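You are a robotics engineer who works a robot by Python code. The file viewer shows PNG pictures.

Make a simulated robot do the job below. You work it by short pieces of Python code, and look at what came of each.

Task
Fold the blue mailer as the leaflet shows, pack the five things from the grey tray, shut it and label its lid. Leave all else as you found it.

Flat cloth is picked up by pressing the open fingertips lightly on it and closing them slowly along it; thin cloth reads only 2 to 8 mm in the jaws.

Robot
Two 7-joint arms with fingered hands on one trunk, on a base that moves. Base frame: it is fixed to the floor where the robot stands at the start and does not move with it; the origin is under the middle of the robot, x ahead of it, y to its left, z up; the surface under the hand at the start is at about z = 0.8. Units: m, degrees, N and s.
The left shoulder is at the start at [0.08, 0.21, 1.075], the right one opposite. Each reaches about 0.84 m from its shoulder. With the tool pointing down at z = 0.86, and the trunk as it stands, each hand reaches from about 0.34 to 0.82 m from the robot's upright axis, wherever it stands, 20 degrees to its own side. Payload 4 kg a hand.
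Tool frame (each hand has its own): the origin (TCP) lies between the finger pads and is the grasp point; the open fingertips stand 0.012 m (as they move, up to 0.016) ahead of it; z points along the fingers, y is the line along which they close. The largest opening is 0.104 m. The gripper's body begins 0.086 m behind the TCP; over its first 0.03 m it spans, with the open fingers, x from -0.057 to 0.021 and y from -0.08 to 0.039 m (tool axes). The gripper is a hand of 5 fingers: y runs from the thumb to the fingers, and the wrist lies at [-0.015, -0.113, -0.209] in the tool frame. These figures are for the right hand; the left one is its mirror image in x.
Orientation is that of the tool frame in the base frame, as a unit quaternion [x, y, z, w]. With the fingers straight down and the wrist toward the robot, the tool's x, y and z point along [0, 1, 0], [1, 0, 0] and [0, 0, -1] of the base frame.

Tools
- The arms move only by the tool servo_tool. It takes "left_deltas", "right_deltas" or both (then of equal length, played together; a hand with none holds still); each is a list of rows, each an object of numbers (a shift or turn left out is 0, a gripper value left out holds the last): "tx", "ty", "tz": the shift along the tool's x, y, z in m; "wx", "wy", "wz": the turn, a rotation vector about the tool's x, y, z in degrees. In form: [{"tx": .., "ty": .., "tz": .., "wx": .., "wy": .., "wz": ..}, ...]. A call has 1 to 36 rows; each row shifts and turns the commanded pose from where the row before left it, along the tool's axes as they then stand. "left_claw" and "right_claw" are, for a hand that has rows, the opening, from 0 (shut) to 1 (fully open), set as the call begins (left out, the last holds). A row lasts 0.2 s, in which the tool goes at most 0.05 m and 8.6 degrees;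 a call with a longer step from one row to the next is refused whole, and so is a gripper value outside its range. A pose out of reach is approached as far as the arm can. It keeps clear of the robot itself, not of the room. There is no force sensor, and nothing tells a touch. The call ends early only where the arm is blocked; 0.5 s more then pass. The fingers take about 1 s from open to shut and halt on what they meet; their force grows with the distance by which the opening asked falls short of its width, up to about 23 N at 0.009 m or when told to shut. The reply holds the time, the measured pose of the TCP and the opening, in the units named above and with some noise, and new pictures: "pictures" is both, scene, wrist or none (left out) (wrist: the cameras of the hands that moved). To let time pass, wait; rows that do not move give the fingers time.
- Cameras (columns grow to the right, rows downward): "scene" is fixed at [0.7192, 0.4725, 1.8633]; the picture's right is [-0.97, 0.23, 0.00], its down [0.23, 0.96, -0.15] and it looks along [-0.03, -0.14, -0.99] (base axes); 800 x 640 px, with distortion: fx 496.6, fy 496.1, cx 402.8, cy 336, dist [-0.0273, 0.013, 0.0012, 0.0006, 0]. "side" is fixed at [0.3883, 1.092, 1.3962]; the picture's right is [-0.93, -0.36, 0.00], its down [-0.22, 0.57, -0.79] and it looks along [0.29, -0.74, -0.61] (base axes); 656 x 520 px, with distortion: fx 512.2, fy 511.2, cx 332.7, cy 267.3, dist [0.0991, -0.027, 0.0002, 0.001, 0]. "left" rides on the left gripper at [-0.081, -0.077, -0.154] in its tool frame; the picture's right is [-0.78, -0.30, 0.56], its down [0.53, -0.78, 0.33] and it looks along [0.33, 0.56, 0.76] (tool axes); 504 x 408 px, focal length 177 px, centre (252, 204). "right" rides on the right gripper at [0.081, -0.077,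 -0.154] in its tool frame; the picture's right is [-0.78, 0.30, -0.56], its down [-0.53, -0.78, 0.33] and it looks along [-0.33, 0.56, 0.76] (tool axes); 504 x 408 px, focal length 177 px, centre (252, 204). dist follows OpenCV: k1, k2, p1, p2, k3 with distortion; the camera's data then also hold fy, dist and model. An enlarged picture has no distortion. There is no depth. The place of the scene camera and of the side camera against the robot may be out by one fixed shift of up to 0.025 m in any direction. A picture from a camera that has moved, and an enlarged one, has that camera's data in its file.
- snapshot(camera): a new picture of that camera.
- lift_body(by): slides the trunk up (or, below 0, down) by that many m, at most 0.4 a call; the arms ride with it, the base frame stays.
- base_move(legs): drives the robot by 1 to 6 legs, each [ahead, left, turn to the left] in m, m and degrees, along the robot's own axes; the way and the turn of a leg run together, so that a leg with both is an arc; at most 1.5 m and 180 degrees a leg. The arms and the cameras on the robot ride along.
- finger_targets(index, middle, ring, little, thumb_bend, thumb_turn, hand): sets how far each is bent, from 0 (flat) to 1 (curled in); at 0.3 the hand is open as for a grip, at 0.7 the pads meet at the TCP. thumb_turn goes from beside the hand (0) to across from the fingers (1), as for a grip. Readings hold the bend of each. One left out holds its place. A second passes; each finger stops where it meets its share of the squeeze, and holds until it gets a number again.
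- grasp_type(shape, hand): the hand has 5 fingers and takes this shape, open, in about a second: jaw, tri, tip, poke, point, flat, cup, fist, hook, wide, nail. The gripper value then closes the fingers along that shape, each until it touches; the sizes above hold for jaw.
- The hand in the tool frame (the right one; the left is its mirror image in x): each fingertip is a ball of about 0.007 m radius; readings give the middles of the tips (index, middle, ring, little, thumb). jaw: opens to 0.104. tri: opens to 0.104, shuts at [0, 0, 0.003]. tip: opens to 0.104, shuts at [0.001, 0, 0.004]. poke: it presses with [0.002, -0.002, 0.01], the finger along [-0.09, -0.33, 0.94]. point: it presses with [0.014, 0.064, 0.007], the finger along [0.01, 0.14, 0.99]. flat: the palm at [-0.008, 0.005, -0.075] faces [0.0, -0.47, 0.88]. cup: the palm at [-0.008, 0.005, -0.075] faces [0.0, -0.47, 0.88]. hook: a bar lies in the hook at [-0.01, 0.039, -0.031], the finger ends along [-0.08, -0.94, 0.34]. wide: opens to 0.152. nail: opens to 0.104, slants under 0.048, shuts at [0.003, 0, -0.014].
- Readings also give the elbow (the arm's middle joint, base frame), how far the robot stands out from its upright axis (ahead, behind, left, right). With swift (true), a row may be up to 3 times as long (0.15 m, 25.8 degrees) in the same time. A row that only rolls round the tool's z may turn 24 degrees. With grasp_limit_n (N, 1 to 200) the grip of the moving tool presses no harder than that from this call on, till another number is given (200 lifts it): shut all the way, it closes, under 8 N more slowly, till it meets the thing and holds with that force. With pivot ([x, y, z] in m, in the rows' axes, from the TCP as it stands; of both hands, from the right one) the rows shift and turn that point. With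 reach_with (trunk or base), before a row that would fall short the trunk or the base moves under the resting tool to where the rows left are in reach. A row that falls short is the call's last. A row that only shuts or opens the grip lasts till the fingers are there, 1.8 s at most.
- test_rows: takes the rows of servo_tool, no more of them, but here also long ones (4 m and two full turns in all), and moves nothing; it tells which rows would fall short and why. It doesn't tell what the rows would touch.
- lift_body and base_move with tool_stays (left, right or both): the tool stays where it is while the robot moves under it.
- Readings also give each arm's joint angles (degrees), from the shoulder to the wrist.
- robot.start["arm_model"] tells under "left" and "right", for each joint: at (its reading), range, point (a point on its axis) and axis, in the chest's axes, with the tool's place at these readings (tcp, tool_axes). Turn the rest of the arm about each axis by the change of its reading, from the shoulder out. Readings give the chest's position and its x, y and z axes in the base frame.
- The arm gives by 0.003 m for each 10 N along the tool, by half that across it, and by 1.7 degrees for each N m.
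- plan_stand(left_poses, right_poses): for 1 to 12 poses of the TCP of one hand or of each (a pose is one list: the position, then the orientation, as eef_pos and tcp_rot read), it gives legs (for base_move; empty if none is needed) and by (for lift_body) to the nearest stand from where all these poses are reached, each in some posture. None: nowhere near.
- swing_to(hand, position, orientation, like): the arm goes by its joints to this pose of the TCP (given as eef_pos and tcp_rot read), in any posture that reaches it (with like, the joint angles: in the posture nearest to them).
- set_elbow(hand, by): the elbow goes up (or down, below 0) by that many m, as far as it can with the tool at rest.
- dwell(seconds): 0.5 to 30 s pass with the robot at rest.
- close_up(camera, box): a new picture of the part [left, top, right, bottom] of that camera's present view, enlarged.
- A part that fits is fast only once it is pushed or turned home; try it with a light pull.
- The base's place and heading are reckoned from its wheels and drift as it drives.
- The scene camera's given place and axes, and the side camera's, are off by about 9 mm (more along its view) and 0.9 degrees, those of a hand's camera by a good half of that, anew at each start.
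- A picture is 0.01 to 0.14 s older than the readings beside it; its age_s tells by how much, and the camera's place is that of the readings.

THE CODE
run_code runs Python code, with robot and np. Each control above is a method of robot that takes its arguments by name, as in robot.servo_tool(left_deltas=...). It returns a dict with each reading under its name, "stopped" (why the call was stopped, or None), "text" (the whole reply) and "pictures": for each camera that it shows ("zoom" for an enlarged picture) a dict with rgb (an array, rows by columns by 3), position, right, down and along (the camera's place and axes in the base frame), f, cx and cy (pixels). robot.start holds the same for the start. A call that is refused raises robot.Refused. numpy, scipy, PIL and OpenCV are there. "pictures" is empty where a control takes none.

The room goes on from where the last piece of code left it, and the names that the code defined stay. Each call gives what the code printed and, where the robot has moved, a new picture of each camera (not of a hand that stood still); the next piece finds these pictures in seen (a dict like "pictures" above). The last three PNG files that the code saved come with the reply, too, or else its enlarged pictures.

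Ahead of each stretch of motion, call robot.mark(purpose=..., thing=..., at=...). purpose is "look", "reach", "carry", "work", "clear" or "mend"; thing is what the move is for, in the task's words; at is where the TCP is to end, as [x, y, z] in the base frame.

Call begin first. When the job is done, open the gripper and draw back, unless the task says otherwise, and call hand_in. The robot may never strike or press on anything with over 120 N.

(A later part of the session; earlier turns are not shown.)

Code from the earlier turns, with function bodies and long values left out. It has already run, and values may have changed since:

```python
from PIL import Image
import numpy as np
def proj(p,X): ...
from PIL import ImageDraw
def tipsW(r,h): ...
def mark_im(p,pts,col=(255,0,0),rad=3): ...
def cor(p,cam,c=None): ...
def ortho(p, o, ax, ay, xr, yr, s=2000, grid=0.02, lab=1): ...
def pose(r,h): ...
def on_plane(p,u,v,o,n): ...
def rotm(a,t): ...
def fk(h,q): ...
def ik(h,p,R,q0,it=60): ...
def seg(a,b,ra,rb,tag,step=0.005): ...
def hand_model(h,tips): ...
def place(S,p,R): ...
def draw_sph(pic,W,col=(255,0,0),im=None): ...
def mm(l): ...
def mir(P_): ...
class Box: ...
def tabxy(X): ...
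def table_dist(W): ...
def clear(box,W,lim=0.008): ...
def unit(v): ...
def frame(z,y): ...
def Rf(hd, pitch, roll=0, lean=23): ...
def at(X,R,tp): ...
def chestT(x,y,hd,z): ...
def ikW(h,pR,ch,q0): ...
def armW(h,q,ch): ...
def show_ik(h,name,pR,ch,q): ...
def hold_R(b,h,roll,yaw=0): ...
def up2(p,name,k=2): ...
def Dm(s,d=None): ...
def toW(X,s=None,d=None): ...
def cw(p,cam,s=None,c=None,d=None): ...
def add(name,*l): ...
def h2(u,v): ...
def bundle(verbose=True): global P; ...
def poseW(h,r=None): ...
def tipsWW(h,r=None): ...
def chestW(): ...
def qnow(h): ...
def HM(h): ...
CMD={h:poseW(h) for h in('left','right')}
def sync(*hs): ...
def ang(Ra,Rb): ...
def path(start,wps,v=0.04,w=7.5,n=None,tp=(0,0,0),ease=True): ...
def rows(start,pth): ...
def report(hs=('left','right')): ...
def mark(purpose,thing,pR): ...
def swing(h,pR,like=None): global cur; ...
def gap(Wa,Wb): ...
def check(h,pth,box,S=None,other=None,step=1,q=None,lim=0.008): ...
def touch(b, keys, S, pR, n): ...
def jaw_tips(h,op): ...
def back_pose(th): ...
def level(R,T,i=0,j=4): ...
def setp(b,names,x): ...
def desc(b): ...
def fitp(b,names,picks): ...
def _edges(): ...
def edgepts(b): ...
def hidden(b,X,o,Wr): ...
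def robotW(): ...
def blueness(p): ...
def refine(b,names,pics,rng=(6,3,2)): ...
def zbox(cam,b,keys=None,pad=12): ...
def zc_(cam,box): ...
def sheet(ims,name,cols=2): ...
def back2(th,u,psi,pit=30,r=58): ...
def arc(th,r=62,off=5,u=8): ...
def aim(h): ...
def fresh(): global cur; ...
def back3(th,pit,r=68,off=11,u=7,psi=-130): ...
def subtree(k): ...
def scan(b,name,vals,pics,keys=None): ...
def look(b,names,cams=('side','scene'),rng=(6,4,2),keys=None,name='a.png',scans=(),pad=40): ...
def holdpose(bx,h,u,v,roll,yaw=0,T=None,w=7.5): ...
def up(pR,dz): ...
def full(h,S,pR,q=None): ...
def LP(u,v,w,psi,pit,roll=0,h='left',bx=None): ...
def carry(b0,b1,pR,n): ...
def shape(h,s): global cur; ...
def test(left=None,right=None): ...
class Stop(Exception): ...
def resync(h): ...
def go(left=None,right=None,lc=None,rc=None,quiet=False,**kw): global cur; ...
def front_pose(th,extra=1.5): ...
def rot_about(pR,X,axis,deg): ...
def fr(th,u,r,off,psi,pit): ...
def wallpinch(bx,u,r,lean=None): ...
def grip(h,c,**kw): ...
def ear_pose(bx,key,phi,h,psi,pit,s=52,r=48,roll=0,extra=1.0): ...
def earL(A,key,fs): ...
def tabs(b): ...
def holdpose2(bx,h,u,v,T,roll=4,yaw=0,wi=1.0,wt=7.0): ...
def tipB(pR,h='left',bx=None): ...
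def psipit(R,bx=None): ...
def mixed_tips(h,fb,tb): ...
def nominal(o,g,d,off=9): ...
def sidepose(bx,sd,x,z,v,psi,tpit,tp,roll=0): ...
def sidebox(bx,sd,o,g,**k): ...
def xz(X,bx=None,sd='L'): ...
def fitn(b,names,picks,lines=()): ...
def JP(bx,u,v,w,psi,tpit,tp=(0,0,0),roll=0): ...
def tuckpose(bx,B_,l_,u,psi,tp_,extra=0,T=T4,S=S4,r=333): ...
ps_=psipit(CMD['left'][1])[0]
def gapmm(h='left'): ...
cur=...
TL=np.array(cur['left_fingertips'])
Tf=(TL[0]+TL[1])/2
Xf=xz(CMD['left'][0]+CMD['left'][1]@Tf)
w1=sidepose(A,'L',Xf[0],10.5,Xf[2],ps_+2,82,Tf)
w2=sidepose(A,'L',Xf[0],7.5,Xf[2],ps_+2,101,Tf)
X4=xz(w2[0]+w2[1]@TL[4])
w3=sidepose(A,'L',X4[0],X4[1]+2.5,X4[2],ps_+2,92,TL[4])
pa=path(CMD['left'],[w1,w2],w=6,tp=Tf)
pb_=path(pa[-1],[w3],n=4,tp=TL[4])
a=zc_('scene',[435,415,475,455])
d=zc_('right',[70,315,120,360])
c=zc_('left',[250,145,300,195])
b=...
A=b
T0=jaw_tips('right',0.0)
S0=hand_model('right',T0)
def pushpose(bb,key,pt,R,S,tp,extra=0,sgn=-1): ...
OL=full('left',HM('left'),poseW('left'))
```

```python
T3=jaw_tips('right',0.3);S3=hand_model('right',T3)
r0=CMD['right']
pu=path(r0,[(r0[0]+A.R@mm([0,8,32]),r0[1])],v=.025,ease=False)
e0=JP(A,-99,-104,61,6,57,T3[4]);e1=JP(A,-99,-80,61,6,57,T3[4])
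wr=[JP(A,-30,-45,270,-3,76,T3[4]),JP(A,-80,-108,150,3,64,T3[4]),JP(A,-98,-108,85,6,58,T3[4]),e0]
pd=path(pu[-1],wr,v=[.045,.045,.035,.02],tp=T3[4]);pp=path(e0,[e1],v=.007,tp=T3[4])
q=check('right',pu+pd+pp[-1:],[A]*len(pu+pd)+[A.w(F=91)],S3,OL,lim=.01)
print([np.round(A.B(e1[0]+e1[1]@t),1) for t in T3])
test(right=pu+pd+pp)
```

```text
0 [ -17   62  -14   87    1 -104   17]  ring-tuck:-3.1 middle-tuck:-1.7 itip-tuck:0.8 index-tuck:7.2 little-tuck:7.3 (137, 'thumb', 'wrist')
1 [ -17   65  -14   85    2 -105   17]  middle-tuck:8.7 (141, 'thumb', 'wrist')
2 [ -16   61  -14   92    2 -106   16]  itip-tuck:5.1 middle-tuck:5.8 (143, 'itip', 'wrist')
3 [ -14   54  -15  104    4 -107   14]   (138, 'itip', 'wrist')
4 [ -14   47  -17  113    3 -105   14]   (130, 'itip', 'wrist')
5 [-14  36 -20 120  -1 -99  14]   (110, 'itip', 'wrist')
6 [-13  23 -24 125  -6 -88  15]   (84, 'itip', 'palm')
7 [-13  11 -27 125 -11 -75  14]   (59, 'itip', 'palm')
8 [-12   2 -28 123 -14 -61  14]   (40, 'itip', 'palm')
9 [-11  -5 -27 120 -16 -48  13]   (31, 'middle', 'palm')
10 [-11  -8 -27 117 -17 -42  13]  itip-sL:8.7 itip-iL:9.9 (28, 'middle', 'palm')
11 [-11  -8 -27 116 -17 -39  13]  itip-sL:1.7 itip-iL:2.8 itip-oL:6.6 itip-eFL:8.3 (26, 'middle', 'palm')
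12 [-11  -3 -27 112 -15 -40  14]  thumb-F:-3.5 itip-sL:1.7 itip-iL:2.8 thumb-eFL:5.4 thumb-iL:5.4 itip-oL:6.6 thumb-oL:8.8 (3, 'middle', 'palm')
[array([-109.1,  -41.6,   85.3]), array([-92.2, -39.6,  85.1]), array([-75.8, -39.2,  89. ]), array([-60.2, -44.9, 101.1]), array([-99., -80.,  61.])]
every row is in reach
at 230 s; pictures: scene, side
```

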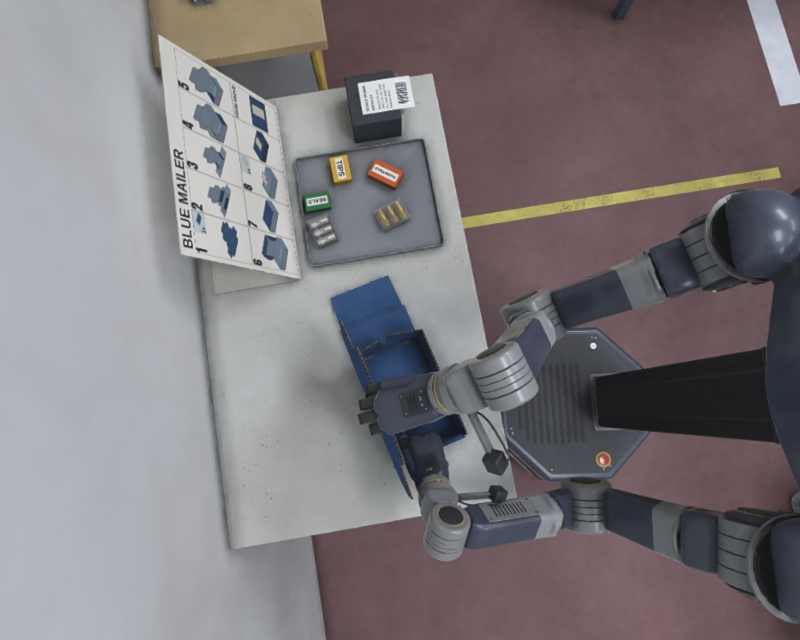

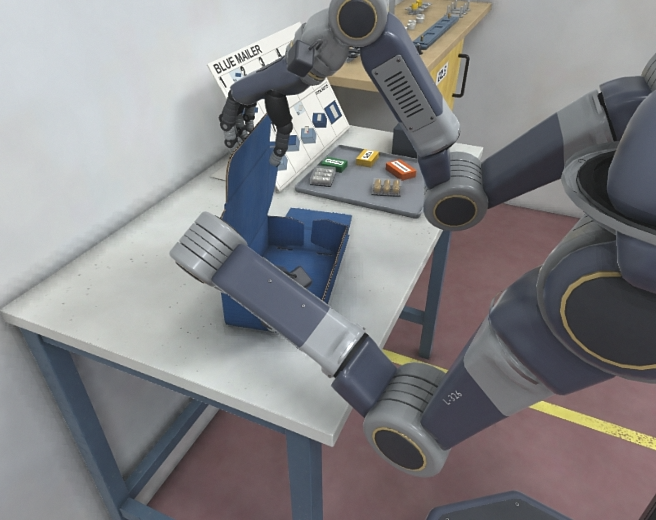

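```python
T2=jaw_tips('right',0.2);S2=hand_model('right',T2)
pu=path(r0,[(r0[0]+A.R@mm([0,18,14]),r0[1]),(r0[0]+A.R@mm([0,14,40]),r0[1])],v=.02)
e0=JP(A,-100,-104,62,6,50,T2[4]);e1=JP(A,-100,-81,62,6,50,T2[4])
wr=[JP(A,-30,-45,282,-3,76,T2[4]),JP(A,-80,-104,155,3,62,T2[4]),JP(A,-99,-107,86,6,52,T2[4]),e0]
pd=path(pu[-1],wr,v=[.045,.045,.035,.02],tp=T2[4]);pp=path(e0,[e1],v=.007,tp=T2[4])
q=check('right',pd+pp[-1:],[A]*len(pd)+[A.w(F=91)],S2,OL,lim=.01,step=2)
if test(right=pu+pd+pp):
    mark('clear','blue mailer (lid)',pu[-1])
    l0=CMD['left'];go(right=pu,left=path(l0,[up(l0,-0.003)],n=len(pu)),quiet=True)
    mark('work','blue mailer (front wall upright, so the left top can go down)',e1)
    go(right=pd+pp,rc=0.2)
    print(gapmm(),[xz(t,A) for t in tipsWW('left')],[np.round(A.B(t),1) for t in tipsWW('right')])
    a=zc_('scene',[410,395,490,475]);d=zc_('right',[170,150,290,310]);c=zc_('left',[210,120,330,240])
    sheet([a['rgb'],d['rgb'],c['rgb']],'b.png',cols=3)
```

```text
0 [ -17   63  -14   90    3 -107   16]   (145, 'itip', 'wrist')
2 [ -14   50  -16  112    3 -108   14]   (136, 'itip', 'wrist')
4 [-13  24 -24 125  -6 -88  15]   (93, 'itip', 'palm')
6 [-11  -2 -28 124 -16 -55  14]   (48, 'itip', 'palm')
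8 [-10 -14 -26 116 -21 -28  14]  itip-sL:9.3 (40, 'middle', 'palm')
10 [ -9 -10 -27 111 -21 -26  16]  thumb-F:-2.4 itip-sL:0.7 itip-iL:1.7 thumb-eFL:5.1 thumb-iL:5.3 itip-oL:5.7 thumb-oL:8.1 (16, 'middle', 'palm')
every row is in reach
right tcp [0.6117 0.5532 0.878 ] off mm [-0.5  0.3  0.3] deg 0.2 open 0.0234 q [-12  -9 -24 111 -21 -27  17] elbow [0.14 0.37 0.88]
17.6 [array([-12.2,  11.2, -11.7]), array([-12.4,  11. ,   7.4]), array([-12.8,  14.1,  25. ]), array([-45.9,  29.9,  35.5]), array([ 5.8, 16.7, -4.5])] [array([-108.9,  -54.5,   87.5]), array([-92.9, -53.4,  87. ]), array([-76.3, -54.1,  90.3]), array([-60.6, -58.6, 100.2]), array([-100.4,  -83.4,   63.1])]
at 236 s; pictures: scene, right, left, side, b.png
```

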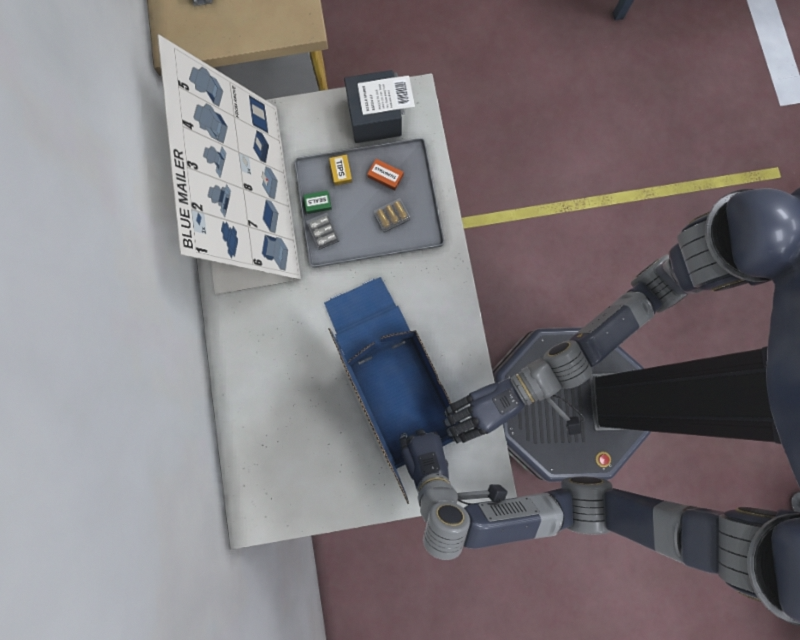

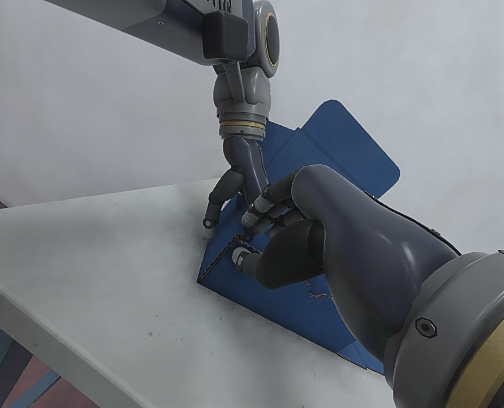

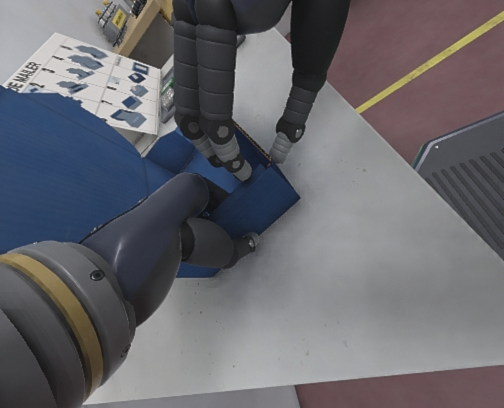

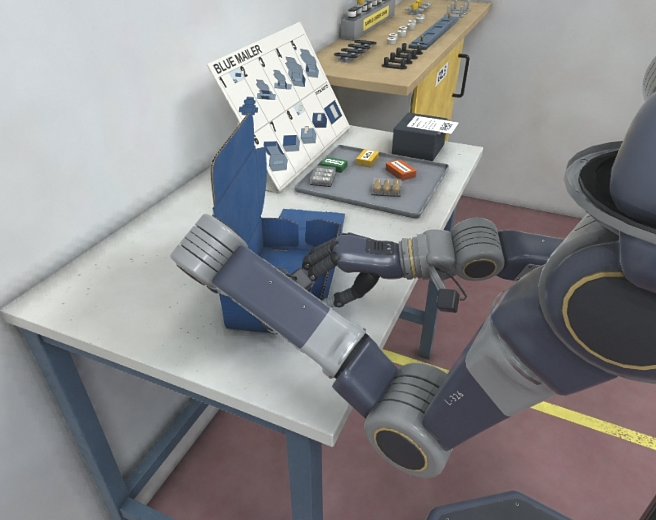

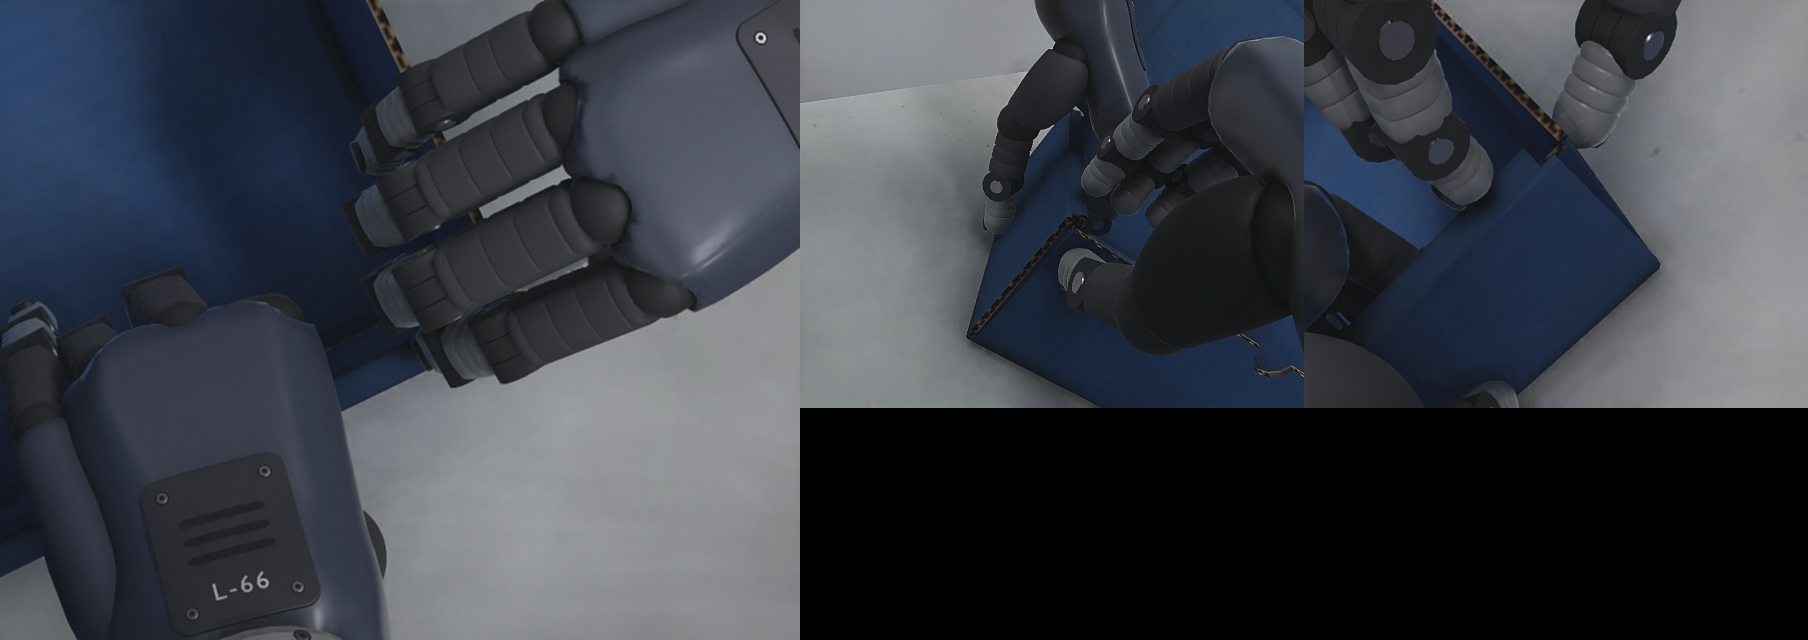

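```python
b=look(setp(A.w(F=88,B=88,lid=0),['x','y','hd'],[7,1,2.5]),['x','y','hd','B','lid','F'],rng=(8,5,3,2))
print([xz(t,b) for t in tipsWW('left')],[np.round(b.B(t),1) for t in tipsWW('right')])
d=zc_('right',[215,205,265,255]);c=zc_('left',[235,140,295,200])
sheet([d['rgb'],b.draw(d),c['rgb'],b.draw(c)],'b.png',cols=2)
```

```text
x 0.7059 y 0.4662 hd 12.19 F=87.5 B=90.0 lid=3.9 eFR=76.9 eBR=81.2 eFL=91.0 eBL=90.0 oL=89.4 sL=70.0 iL=110.0 | n [263, 648] unsure: []
[array([-10.9,  11.2, -14.5]), array([-11.8,  11. ,   4.6]), array([-12.8,  14.1,  22.2]), array([-46.3,  29.9,  31.4]), array([ 6.8, 16.7, -6.6])] [array([-111.7,  -57.1,   87.5]), array([-95.7, -56.6,  87. ]), array([-79.2, -57.8,  90.3]), array([-63.7, -63. , 100.2]), array([-104.3,  -86.3,   63.1])]
at 236 s; pictures: a.png, b.png
```

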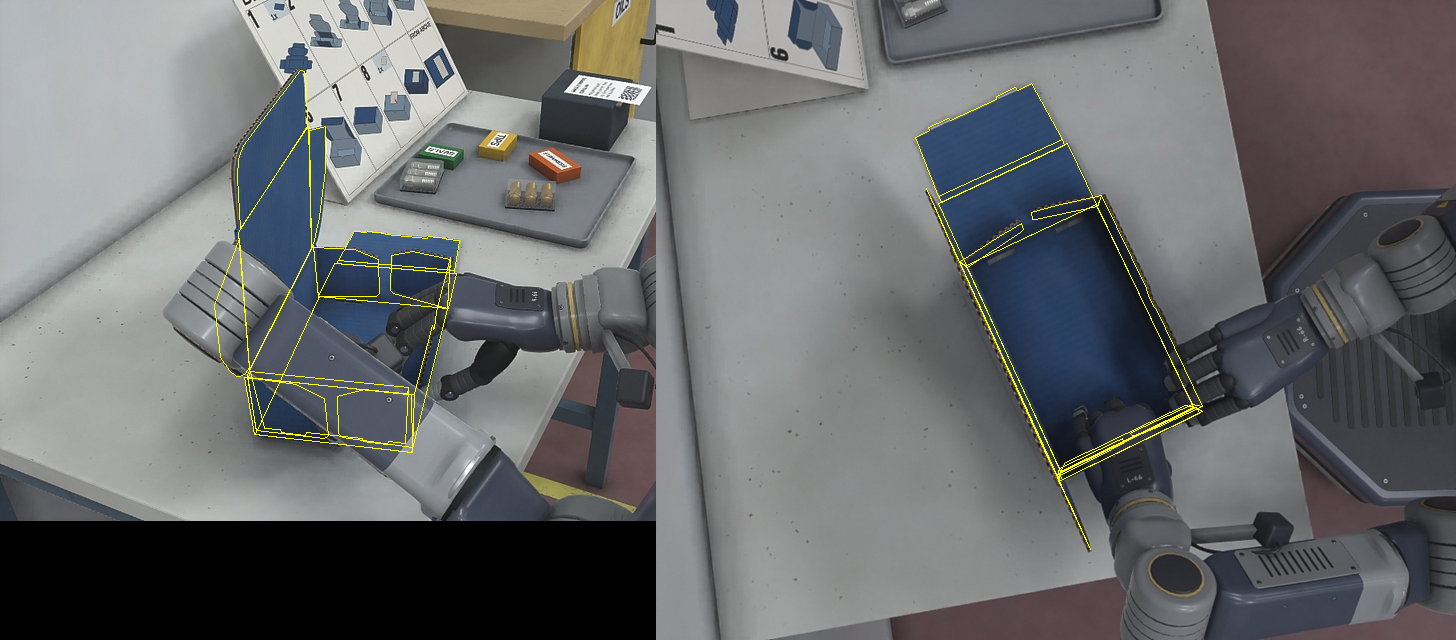

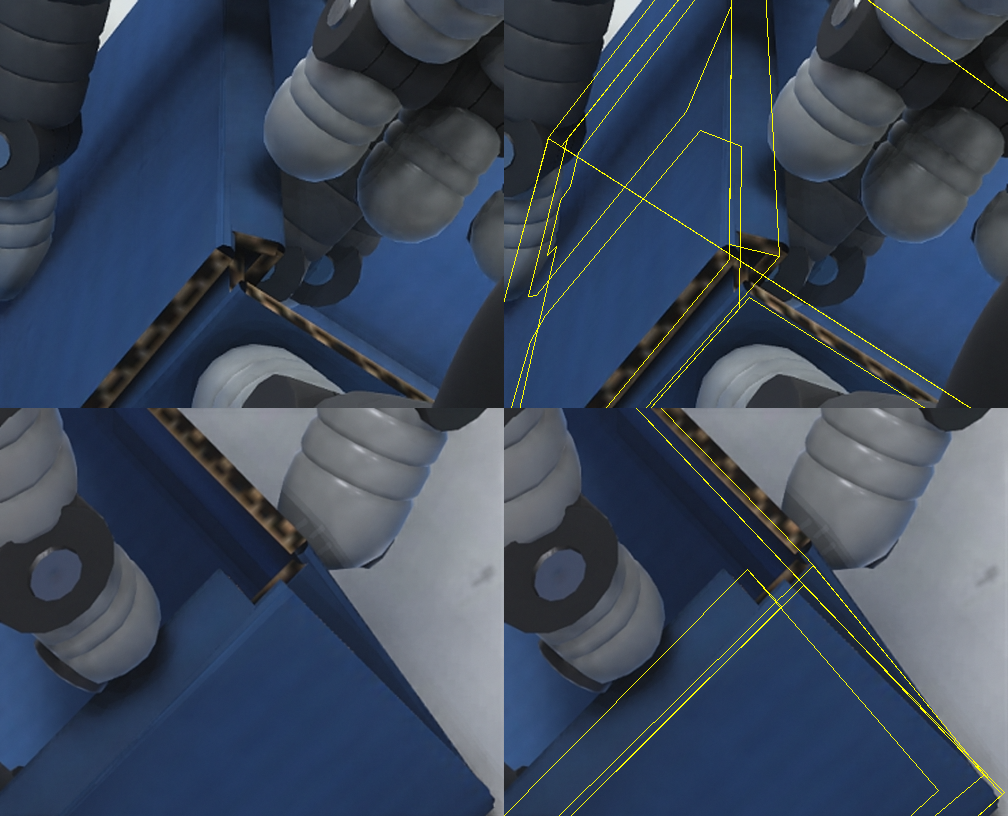

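```python
A=b
r0=CMD['right'];l0=CMD['left']
pr=path(r0,[(r0[0]+A.R@mm([1.5,3,-2]),r0[1]),(r0[0]+A.R@mm([1.5,2,-24]),r0[1])],v=[.003,.006])
pl=[l0]*2+path(l0,[up(l0,-0.005)],n=3)
mark('work','blue mailer (press the left top down, tabs into slots)',pr[-1])
go(left=pl,right=pr+[pr[-1]]*2)
print([k for k in cur if 'left' not in k and 'right' not in k])
print(gapmm(),[xz(t,A) for t in tipsWW('left')],[np.round(A.B(t),1) for t in tipsWW('right')])
d=zc_('right',[215,205,265,255]);c=zc_('left',[225,140,295,210]);a=zc_('scene',[425,415,465,455])
sheet([d['rgb'],A.draw(d),c['rgb'],a['rgb']],'b.png',cols=2)
```

```text
left tcp [0.6763 0.5815 0.819 ] off mm [-0.5 -1.4  4.3] deg 0.8 open 0.0065 q [  -7   31    8   79   31 -100  -70] elbow [0.42 0.74 0.91]
right tcp [0.6123 0.5521 0.8676] off mm [-2.2  0.2 13.9] deg 2.3 open 0.0213 q [-11 -11 -24 109 -22 -20  18] elbow [0.14 0.37 0.88]
['stopped', 'text', 't', 'robot x, y, heading', 'stands out', 'chest position', 'chest axes', 'pictures']
17.4 [array([-11.6,  11.2, -14. ]), array([-11.9,  11.4,   4.2]), array([-12.4,  14.7,  22.4]), array([-46.9,  30.3,  31.9]), array([ 6.2, 16.7, -6.1])] [array([-111.4,  -54.4,   79.3]), array([-94.4, -56.7,  77.2]), array([-77.8, -58. ,  80.3]), array([-62.3, -63.6,  89.9]), array([-101.8,  -84.2,   54.1])]
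at 238 s; pictures: scene, right, side, b.png
```

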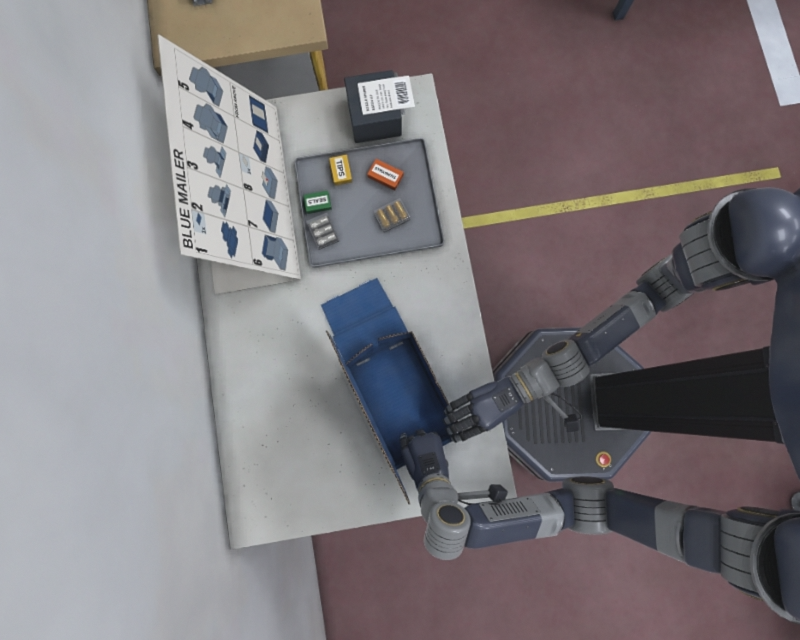

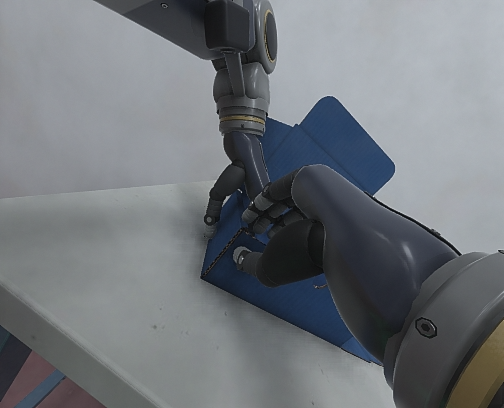

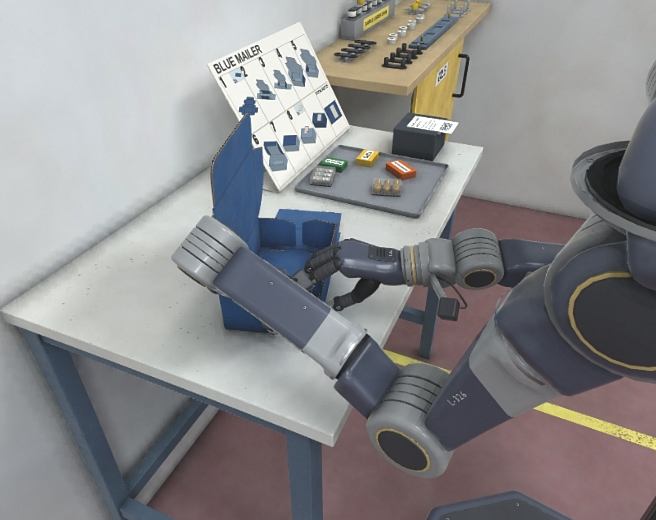

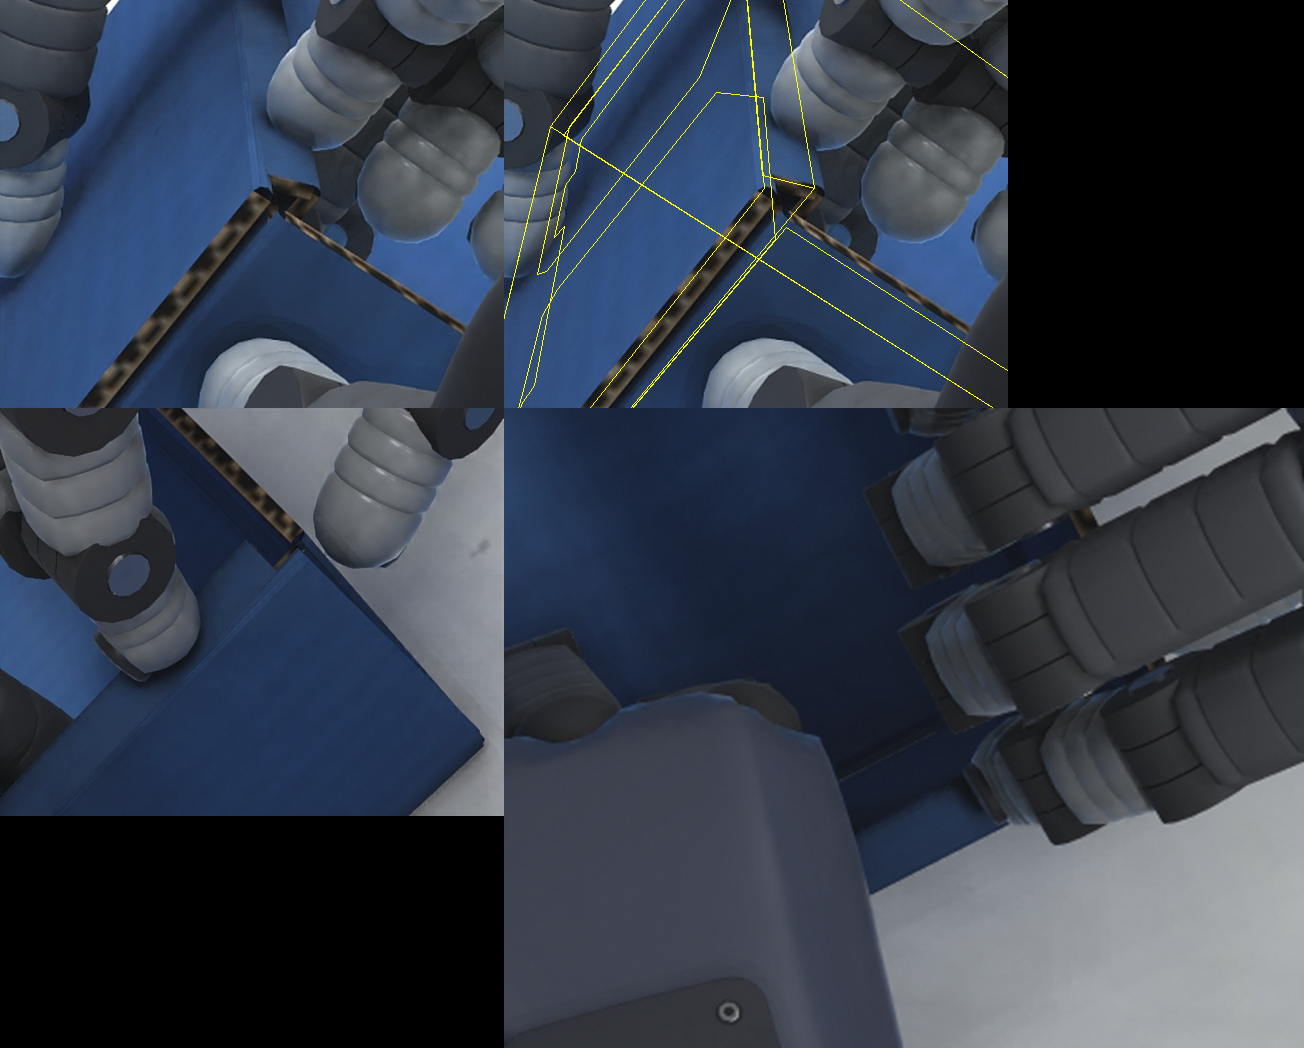

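```python
d=zc_('right',[232,218,256,238]);c=zc_('left',[252,155,276,175])
def outline(bx,p,col,im=None):
    im=im or Image.fromarray(p['rgb'].copy());dr=ImageDraw.Draw(im)
    P=[bx.pt('oL',-160,-75.5,-1.5),bx.pt('oL',-187.5,-75.5,-1.5),bx.pt('sL',-187.5,-72,-1.5),bx.pt('sL',-194,-72,-1.5),bx.pt('iL',-194,-72,-1.5),bx.pt('iL',-215,-71,-1.5)]
    dr.line([tuple(x) for x in proj(p,P)],fill=col);return im
ims=[]
for p in(d,c):
    im=outline(A.w(sL=90,iL=90),p,(255,255,0));im=outline(A.w(sL=62,iL=118),p,(255,0,0),im);ims+=[p['rgb'],im]
sheet(ims,'b.png',cols=2)
```

```text
at 238 s; pictures: b.png
```

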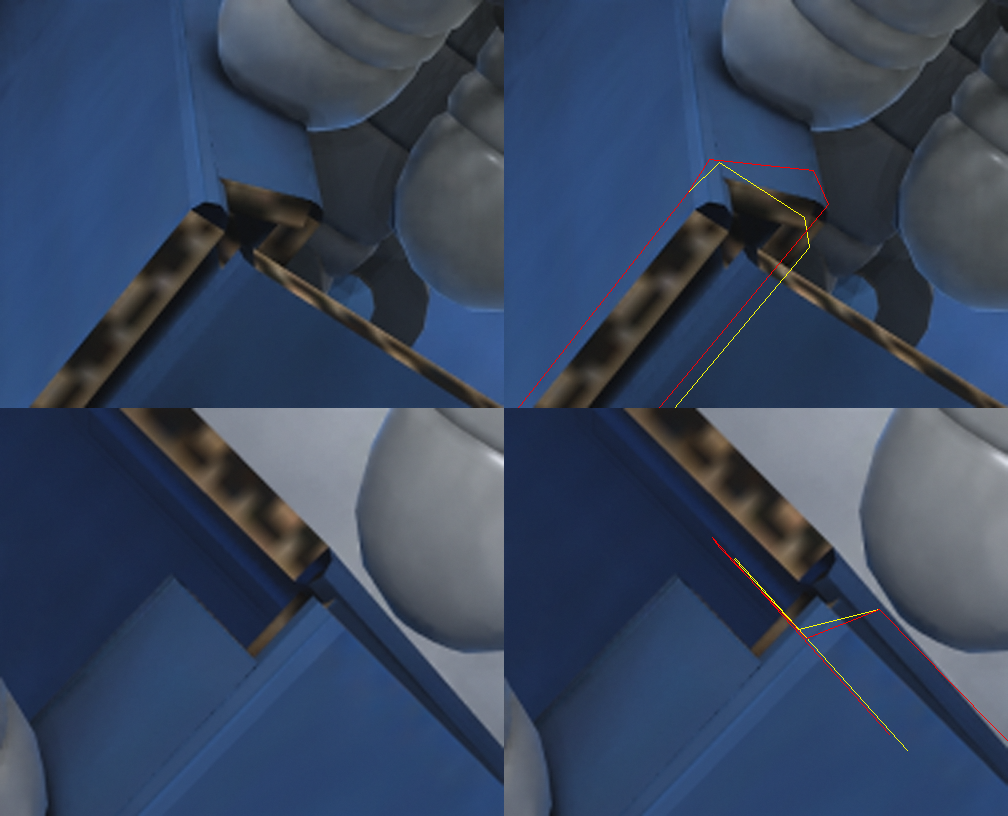

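```python
cur=robot.finger_targets(index=0.55,middle=0.56,ring=0.5,hand='left')
print(cur['left_bend'],cur['left_opening'],gapmm(),[k for k in cur if 'left' not in k and 'right' not in k])
print([xz(t,A) for t in tipsWW('left')],[np.round(A.B(t),1) for t in tipsWW('right')])
d=zc_('right',[226,212,262,242]);a=zc_('scene',[425,415,465,455])
sheet([d['rgb'],a['rgb']],'b.png',cols=2)
```

```text
[0.57, 0.57, 0.5, 0.45, 0.71, 1.0] 0.0128 26.8 ['stopped', 'text', 't', 'robot x, y, heading', 'stands out', 'chest position', 'chest axes', 'pictures']
[array([-15.6,   9.8, -16.4]), array([-20.7,  10.1,   2. ]), array([-33.2,  13.2,  17.7]), array([-46.8,  29.1,  30. ]), array([ 8.7, 14.1, -5.7])] [array([-112.5,  -54. ,   81.2]), array([-95.2, -55.3,  81.4]), array([-78.6, -56.6,  84.6]), array([-63. , -62.1,  94.2]), array([-103.9,  -83.8,   57.9])]
at 239 s; pictures: scene, left, side, b.png
```

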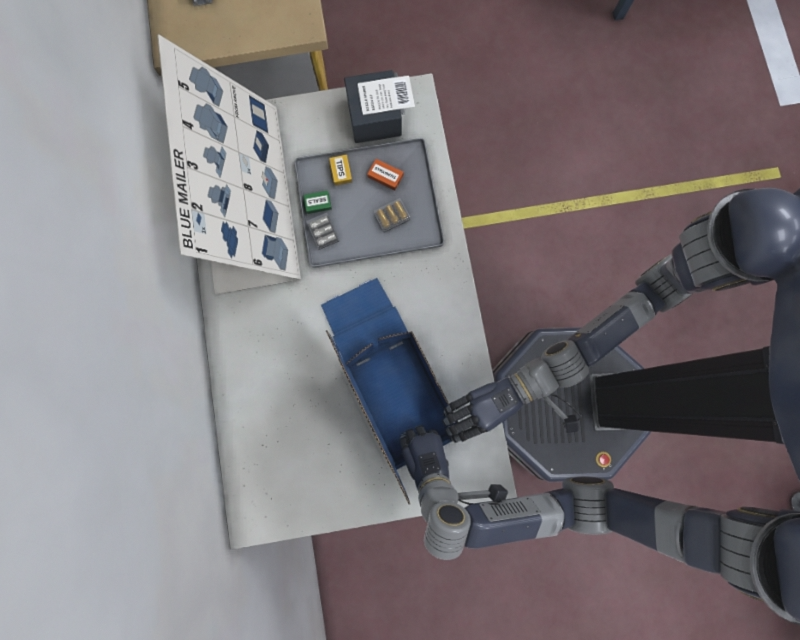

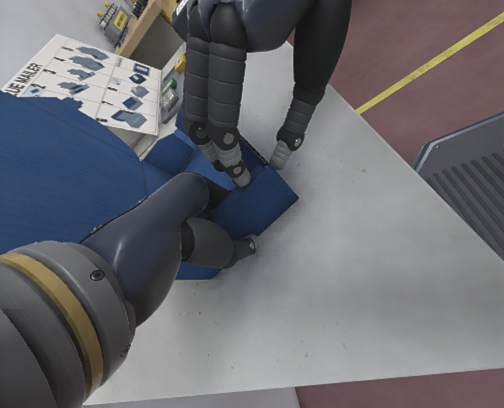

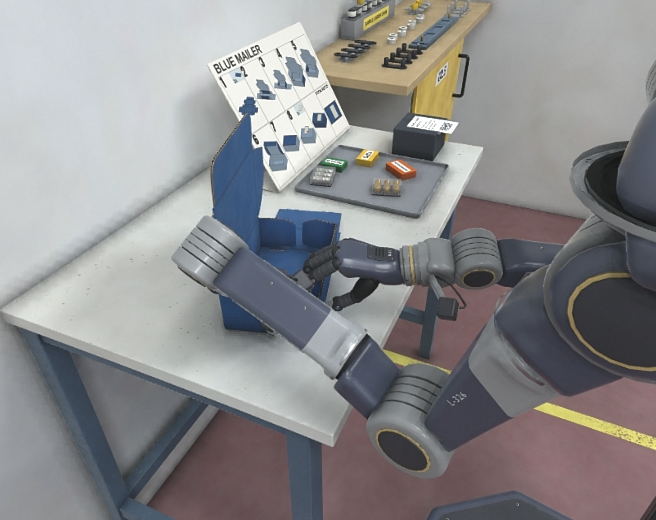

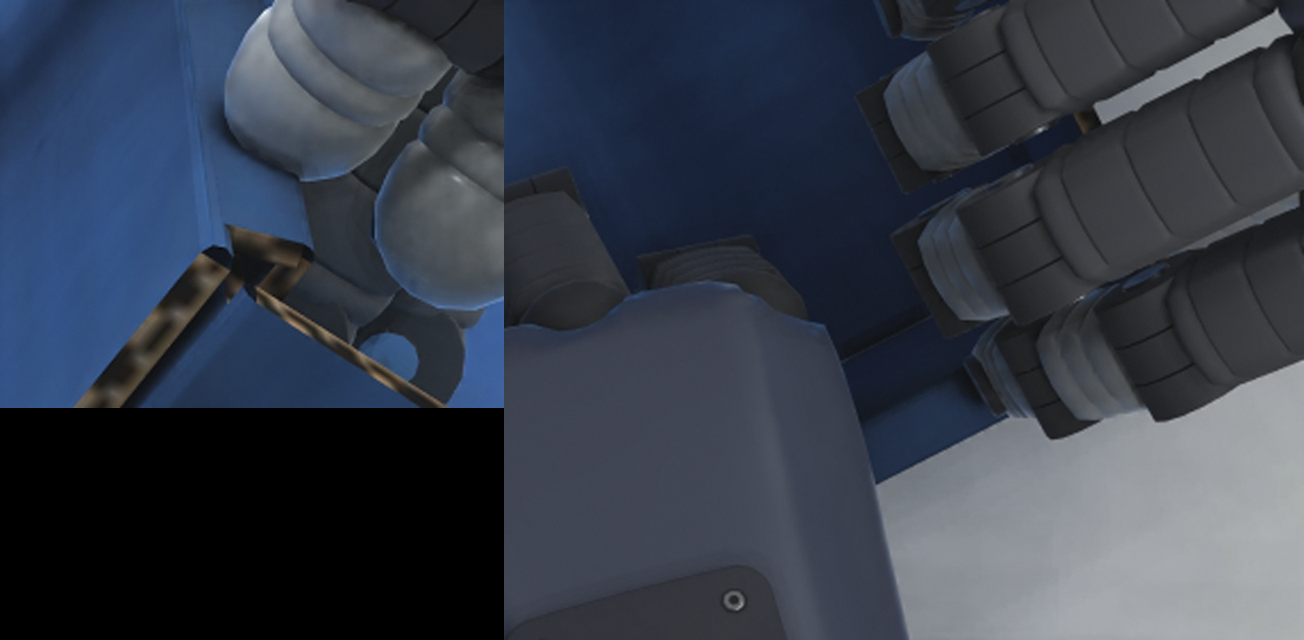

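```python
r0=CMD['right'];l0=CMD['left']
pr=path(r0,[(r0[0]+A.R@mm([1.5,-7,-24]),r0[1])],v=.007)
go(right=pr+[pr[-1]]*2,left=path(l0,[up(l0,0.004)],n=3))
print([k for k in cur if 'left' not in k and 'right' not in k])
print([xz(t,A) for t in tipsWW('left')],[np.round(A.B(t),1) for t in tipsWW('right')])
d=zc_('right',[220,206,268,248]);a=zc_('scene',[425,415,465,455])
sheet([d['rgb'],a['rgb']],'b.png',cols=2)
```

```text
left tcp [0.6757 0.5813 0.8192] off mm [-1.1 -1.6  0.5] deg 0.5 open 0.0134 q [  -7   31    8   80   31 -100  -69] elbow [0.42 0.74 0.91]
right tcp [0.6068 0.5494 0.832 ] off mm [-1.2  0.4  2.3] deg 0.4 open 0.0216 q [-11 -13 -23 105 -23 -17  18] elbow [0.13 0.37 0.88]
['stopped', 'text', 't', 'robot x, y, heading', 'stands out', 'chest position', 'chest axes', 'pictures']
[array([-19.6,   9.9, -15.2]), array([-21.7,   9.8,   2.9]), array([-33.3,  14.4,  19. ]), array([-46.9,  30.1,  31.4]), array([ 6.7, 16.4, -6.5])] [array([-109.2,  -67.4,   38.9]), array([-91.6, -60.4,  42.2]), array([-76.5, -63.4,  44.3]), array([-60.3, -67.2,  55.5]), array([-101.6,  -91.7,   18.6])]
at 242 s; pictures: scene, right, side, b.png
```

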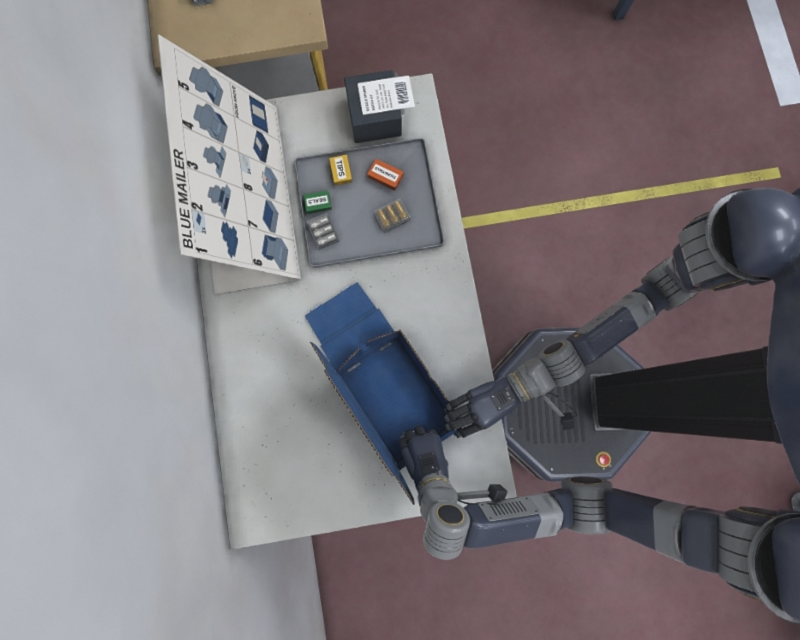

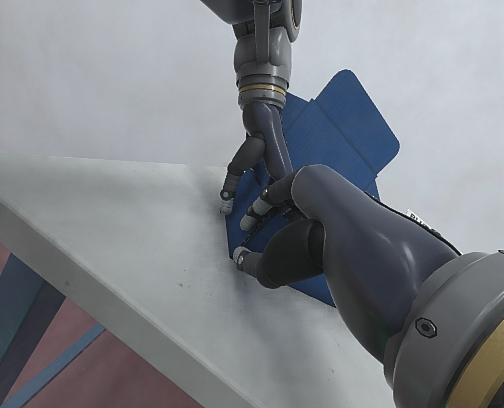

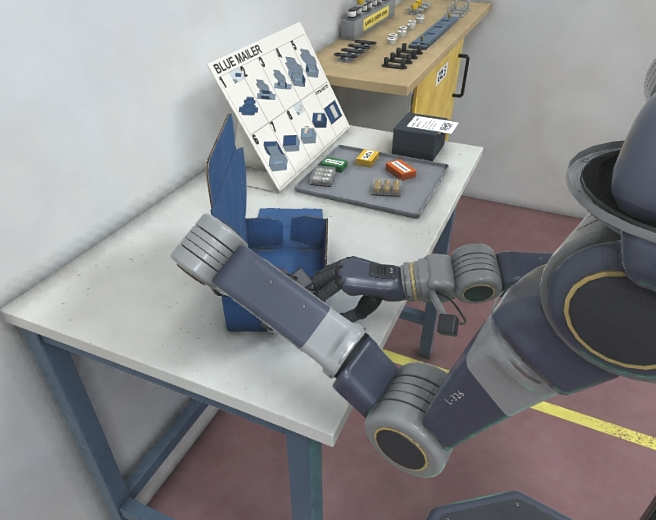

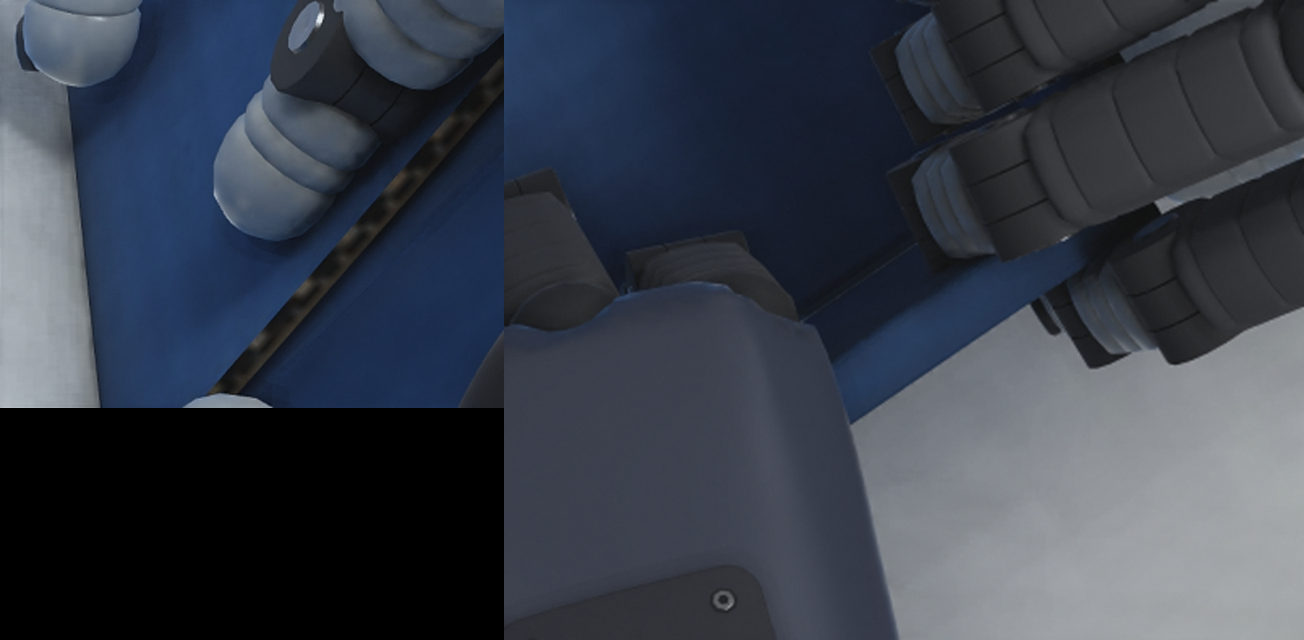

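```python
b=look(setp(A.w(F=88,B=86,lid=0),['x','y','hd'],[14,6,7]),['x','y','hd','B','lid','F'],rng=(10,6,4,2),scans=[('B',76,94,2,['lid','tuck','flL','flR'])])
print([xz(t,b) for t in tipsWW('left')],[np.round(b.B(t),1) for t in tipsWW('right')])
a=zc_('scene',[335,330,405,385]);c=zc_('side',[250,235,320,265])
o=ortho(a,b.W(0,0,3),b.R[:,0],b.R[:,1],(0.09,0.13),(-0.07,0.07),s=8000,grid=0.005) if False else None
im=Image.fromarray(a['rgb'].copy());dr=ImageDraw.Draw(im)
for u_ in(107.5,112.5):
    dr.line([tuple(x) for x in proj(a,[b.W(u_,-70,3),b.W(u_,70,3)])],fill=(255,255,0))
sheet([a['rgb'],im,c['rgb']],'b.png',cols=2)
```

```text
x 0.7278 y 0.4673 hd 16.46 F=82.8 B=94.6 lid=0.3 eFR=76.9 eBR=81.2 eFL=91.0 eBL=90.0 oL=89.4 sL=70.0 iL=110.0 | n [247, 430] unsure: []
[array([-13.6,   9.9, -29.3]), array([-17.1,   9.8, -11.4]), array([-29.8,  14.4,   3.9]), array([-44.3,  30.1,  15.2]), array([ 11.9,  16.4, -18.6])] [array([-119.1,  -80.4,   38.9]), array([-101. ,  -74.7,   42.2]), array([-86.2, -78.8,  44.3]), array([-70.3, -83.8,  55.5]), array([-113.3, -105.1,   18.6])]
at 242 s; pictures: a.png, b.png
```

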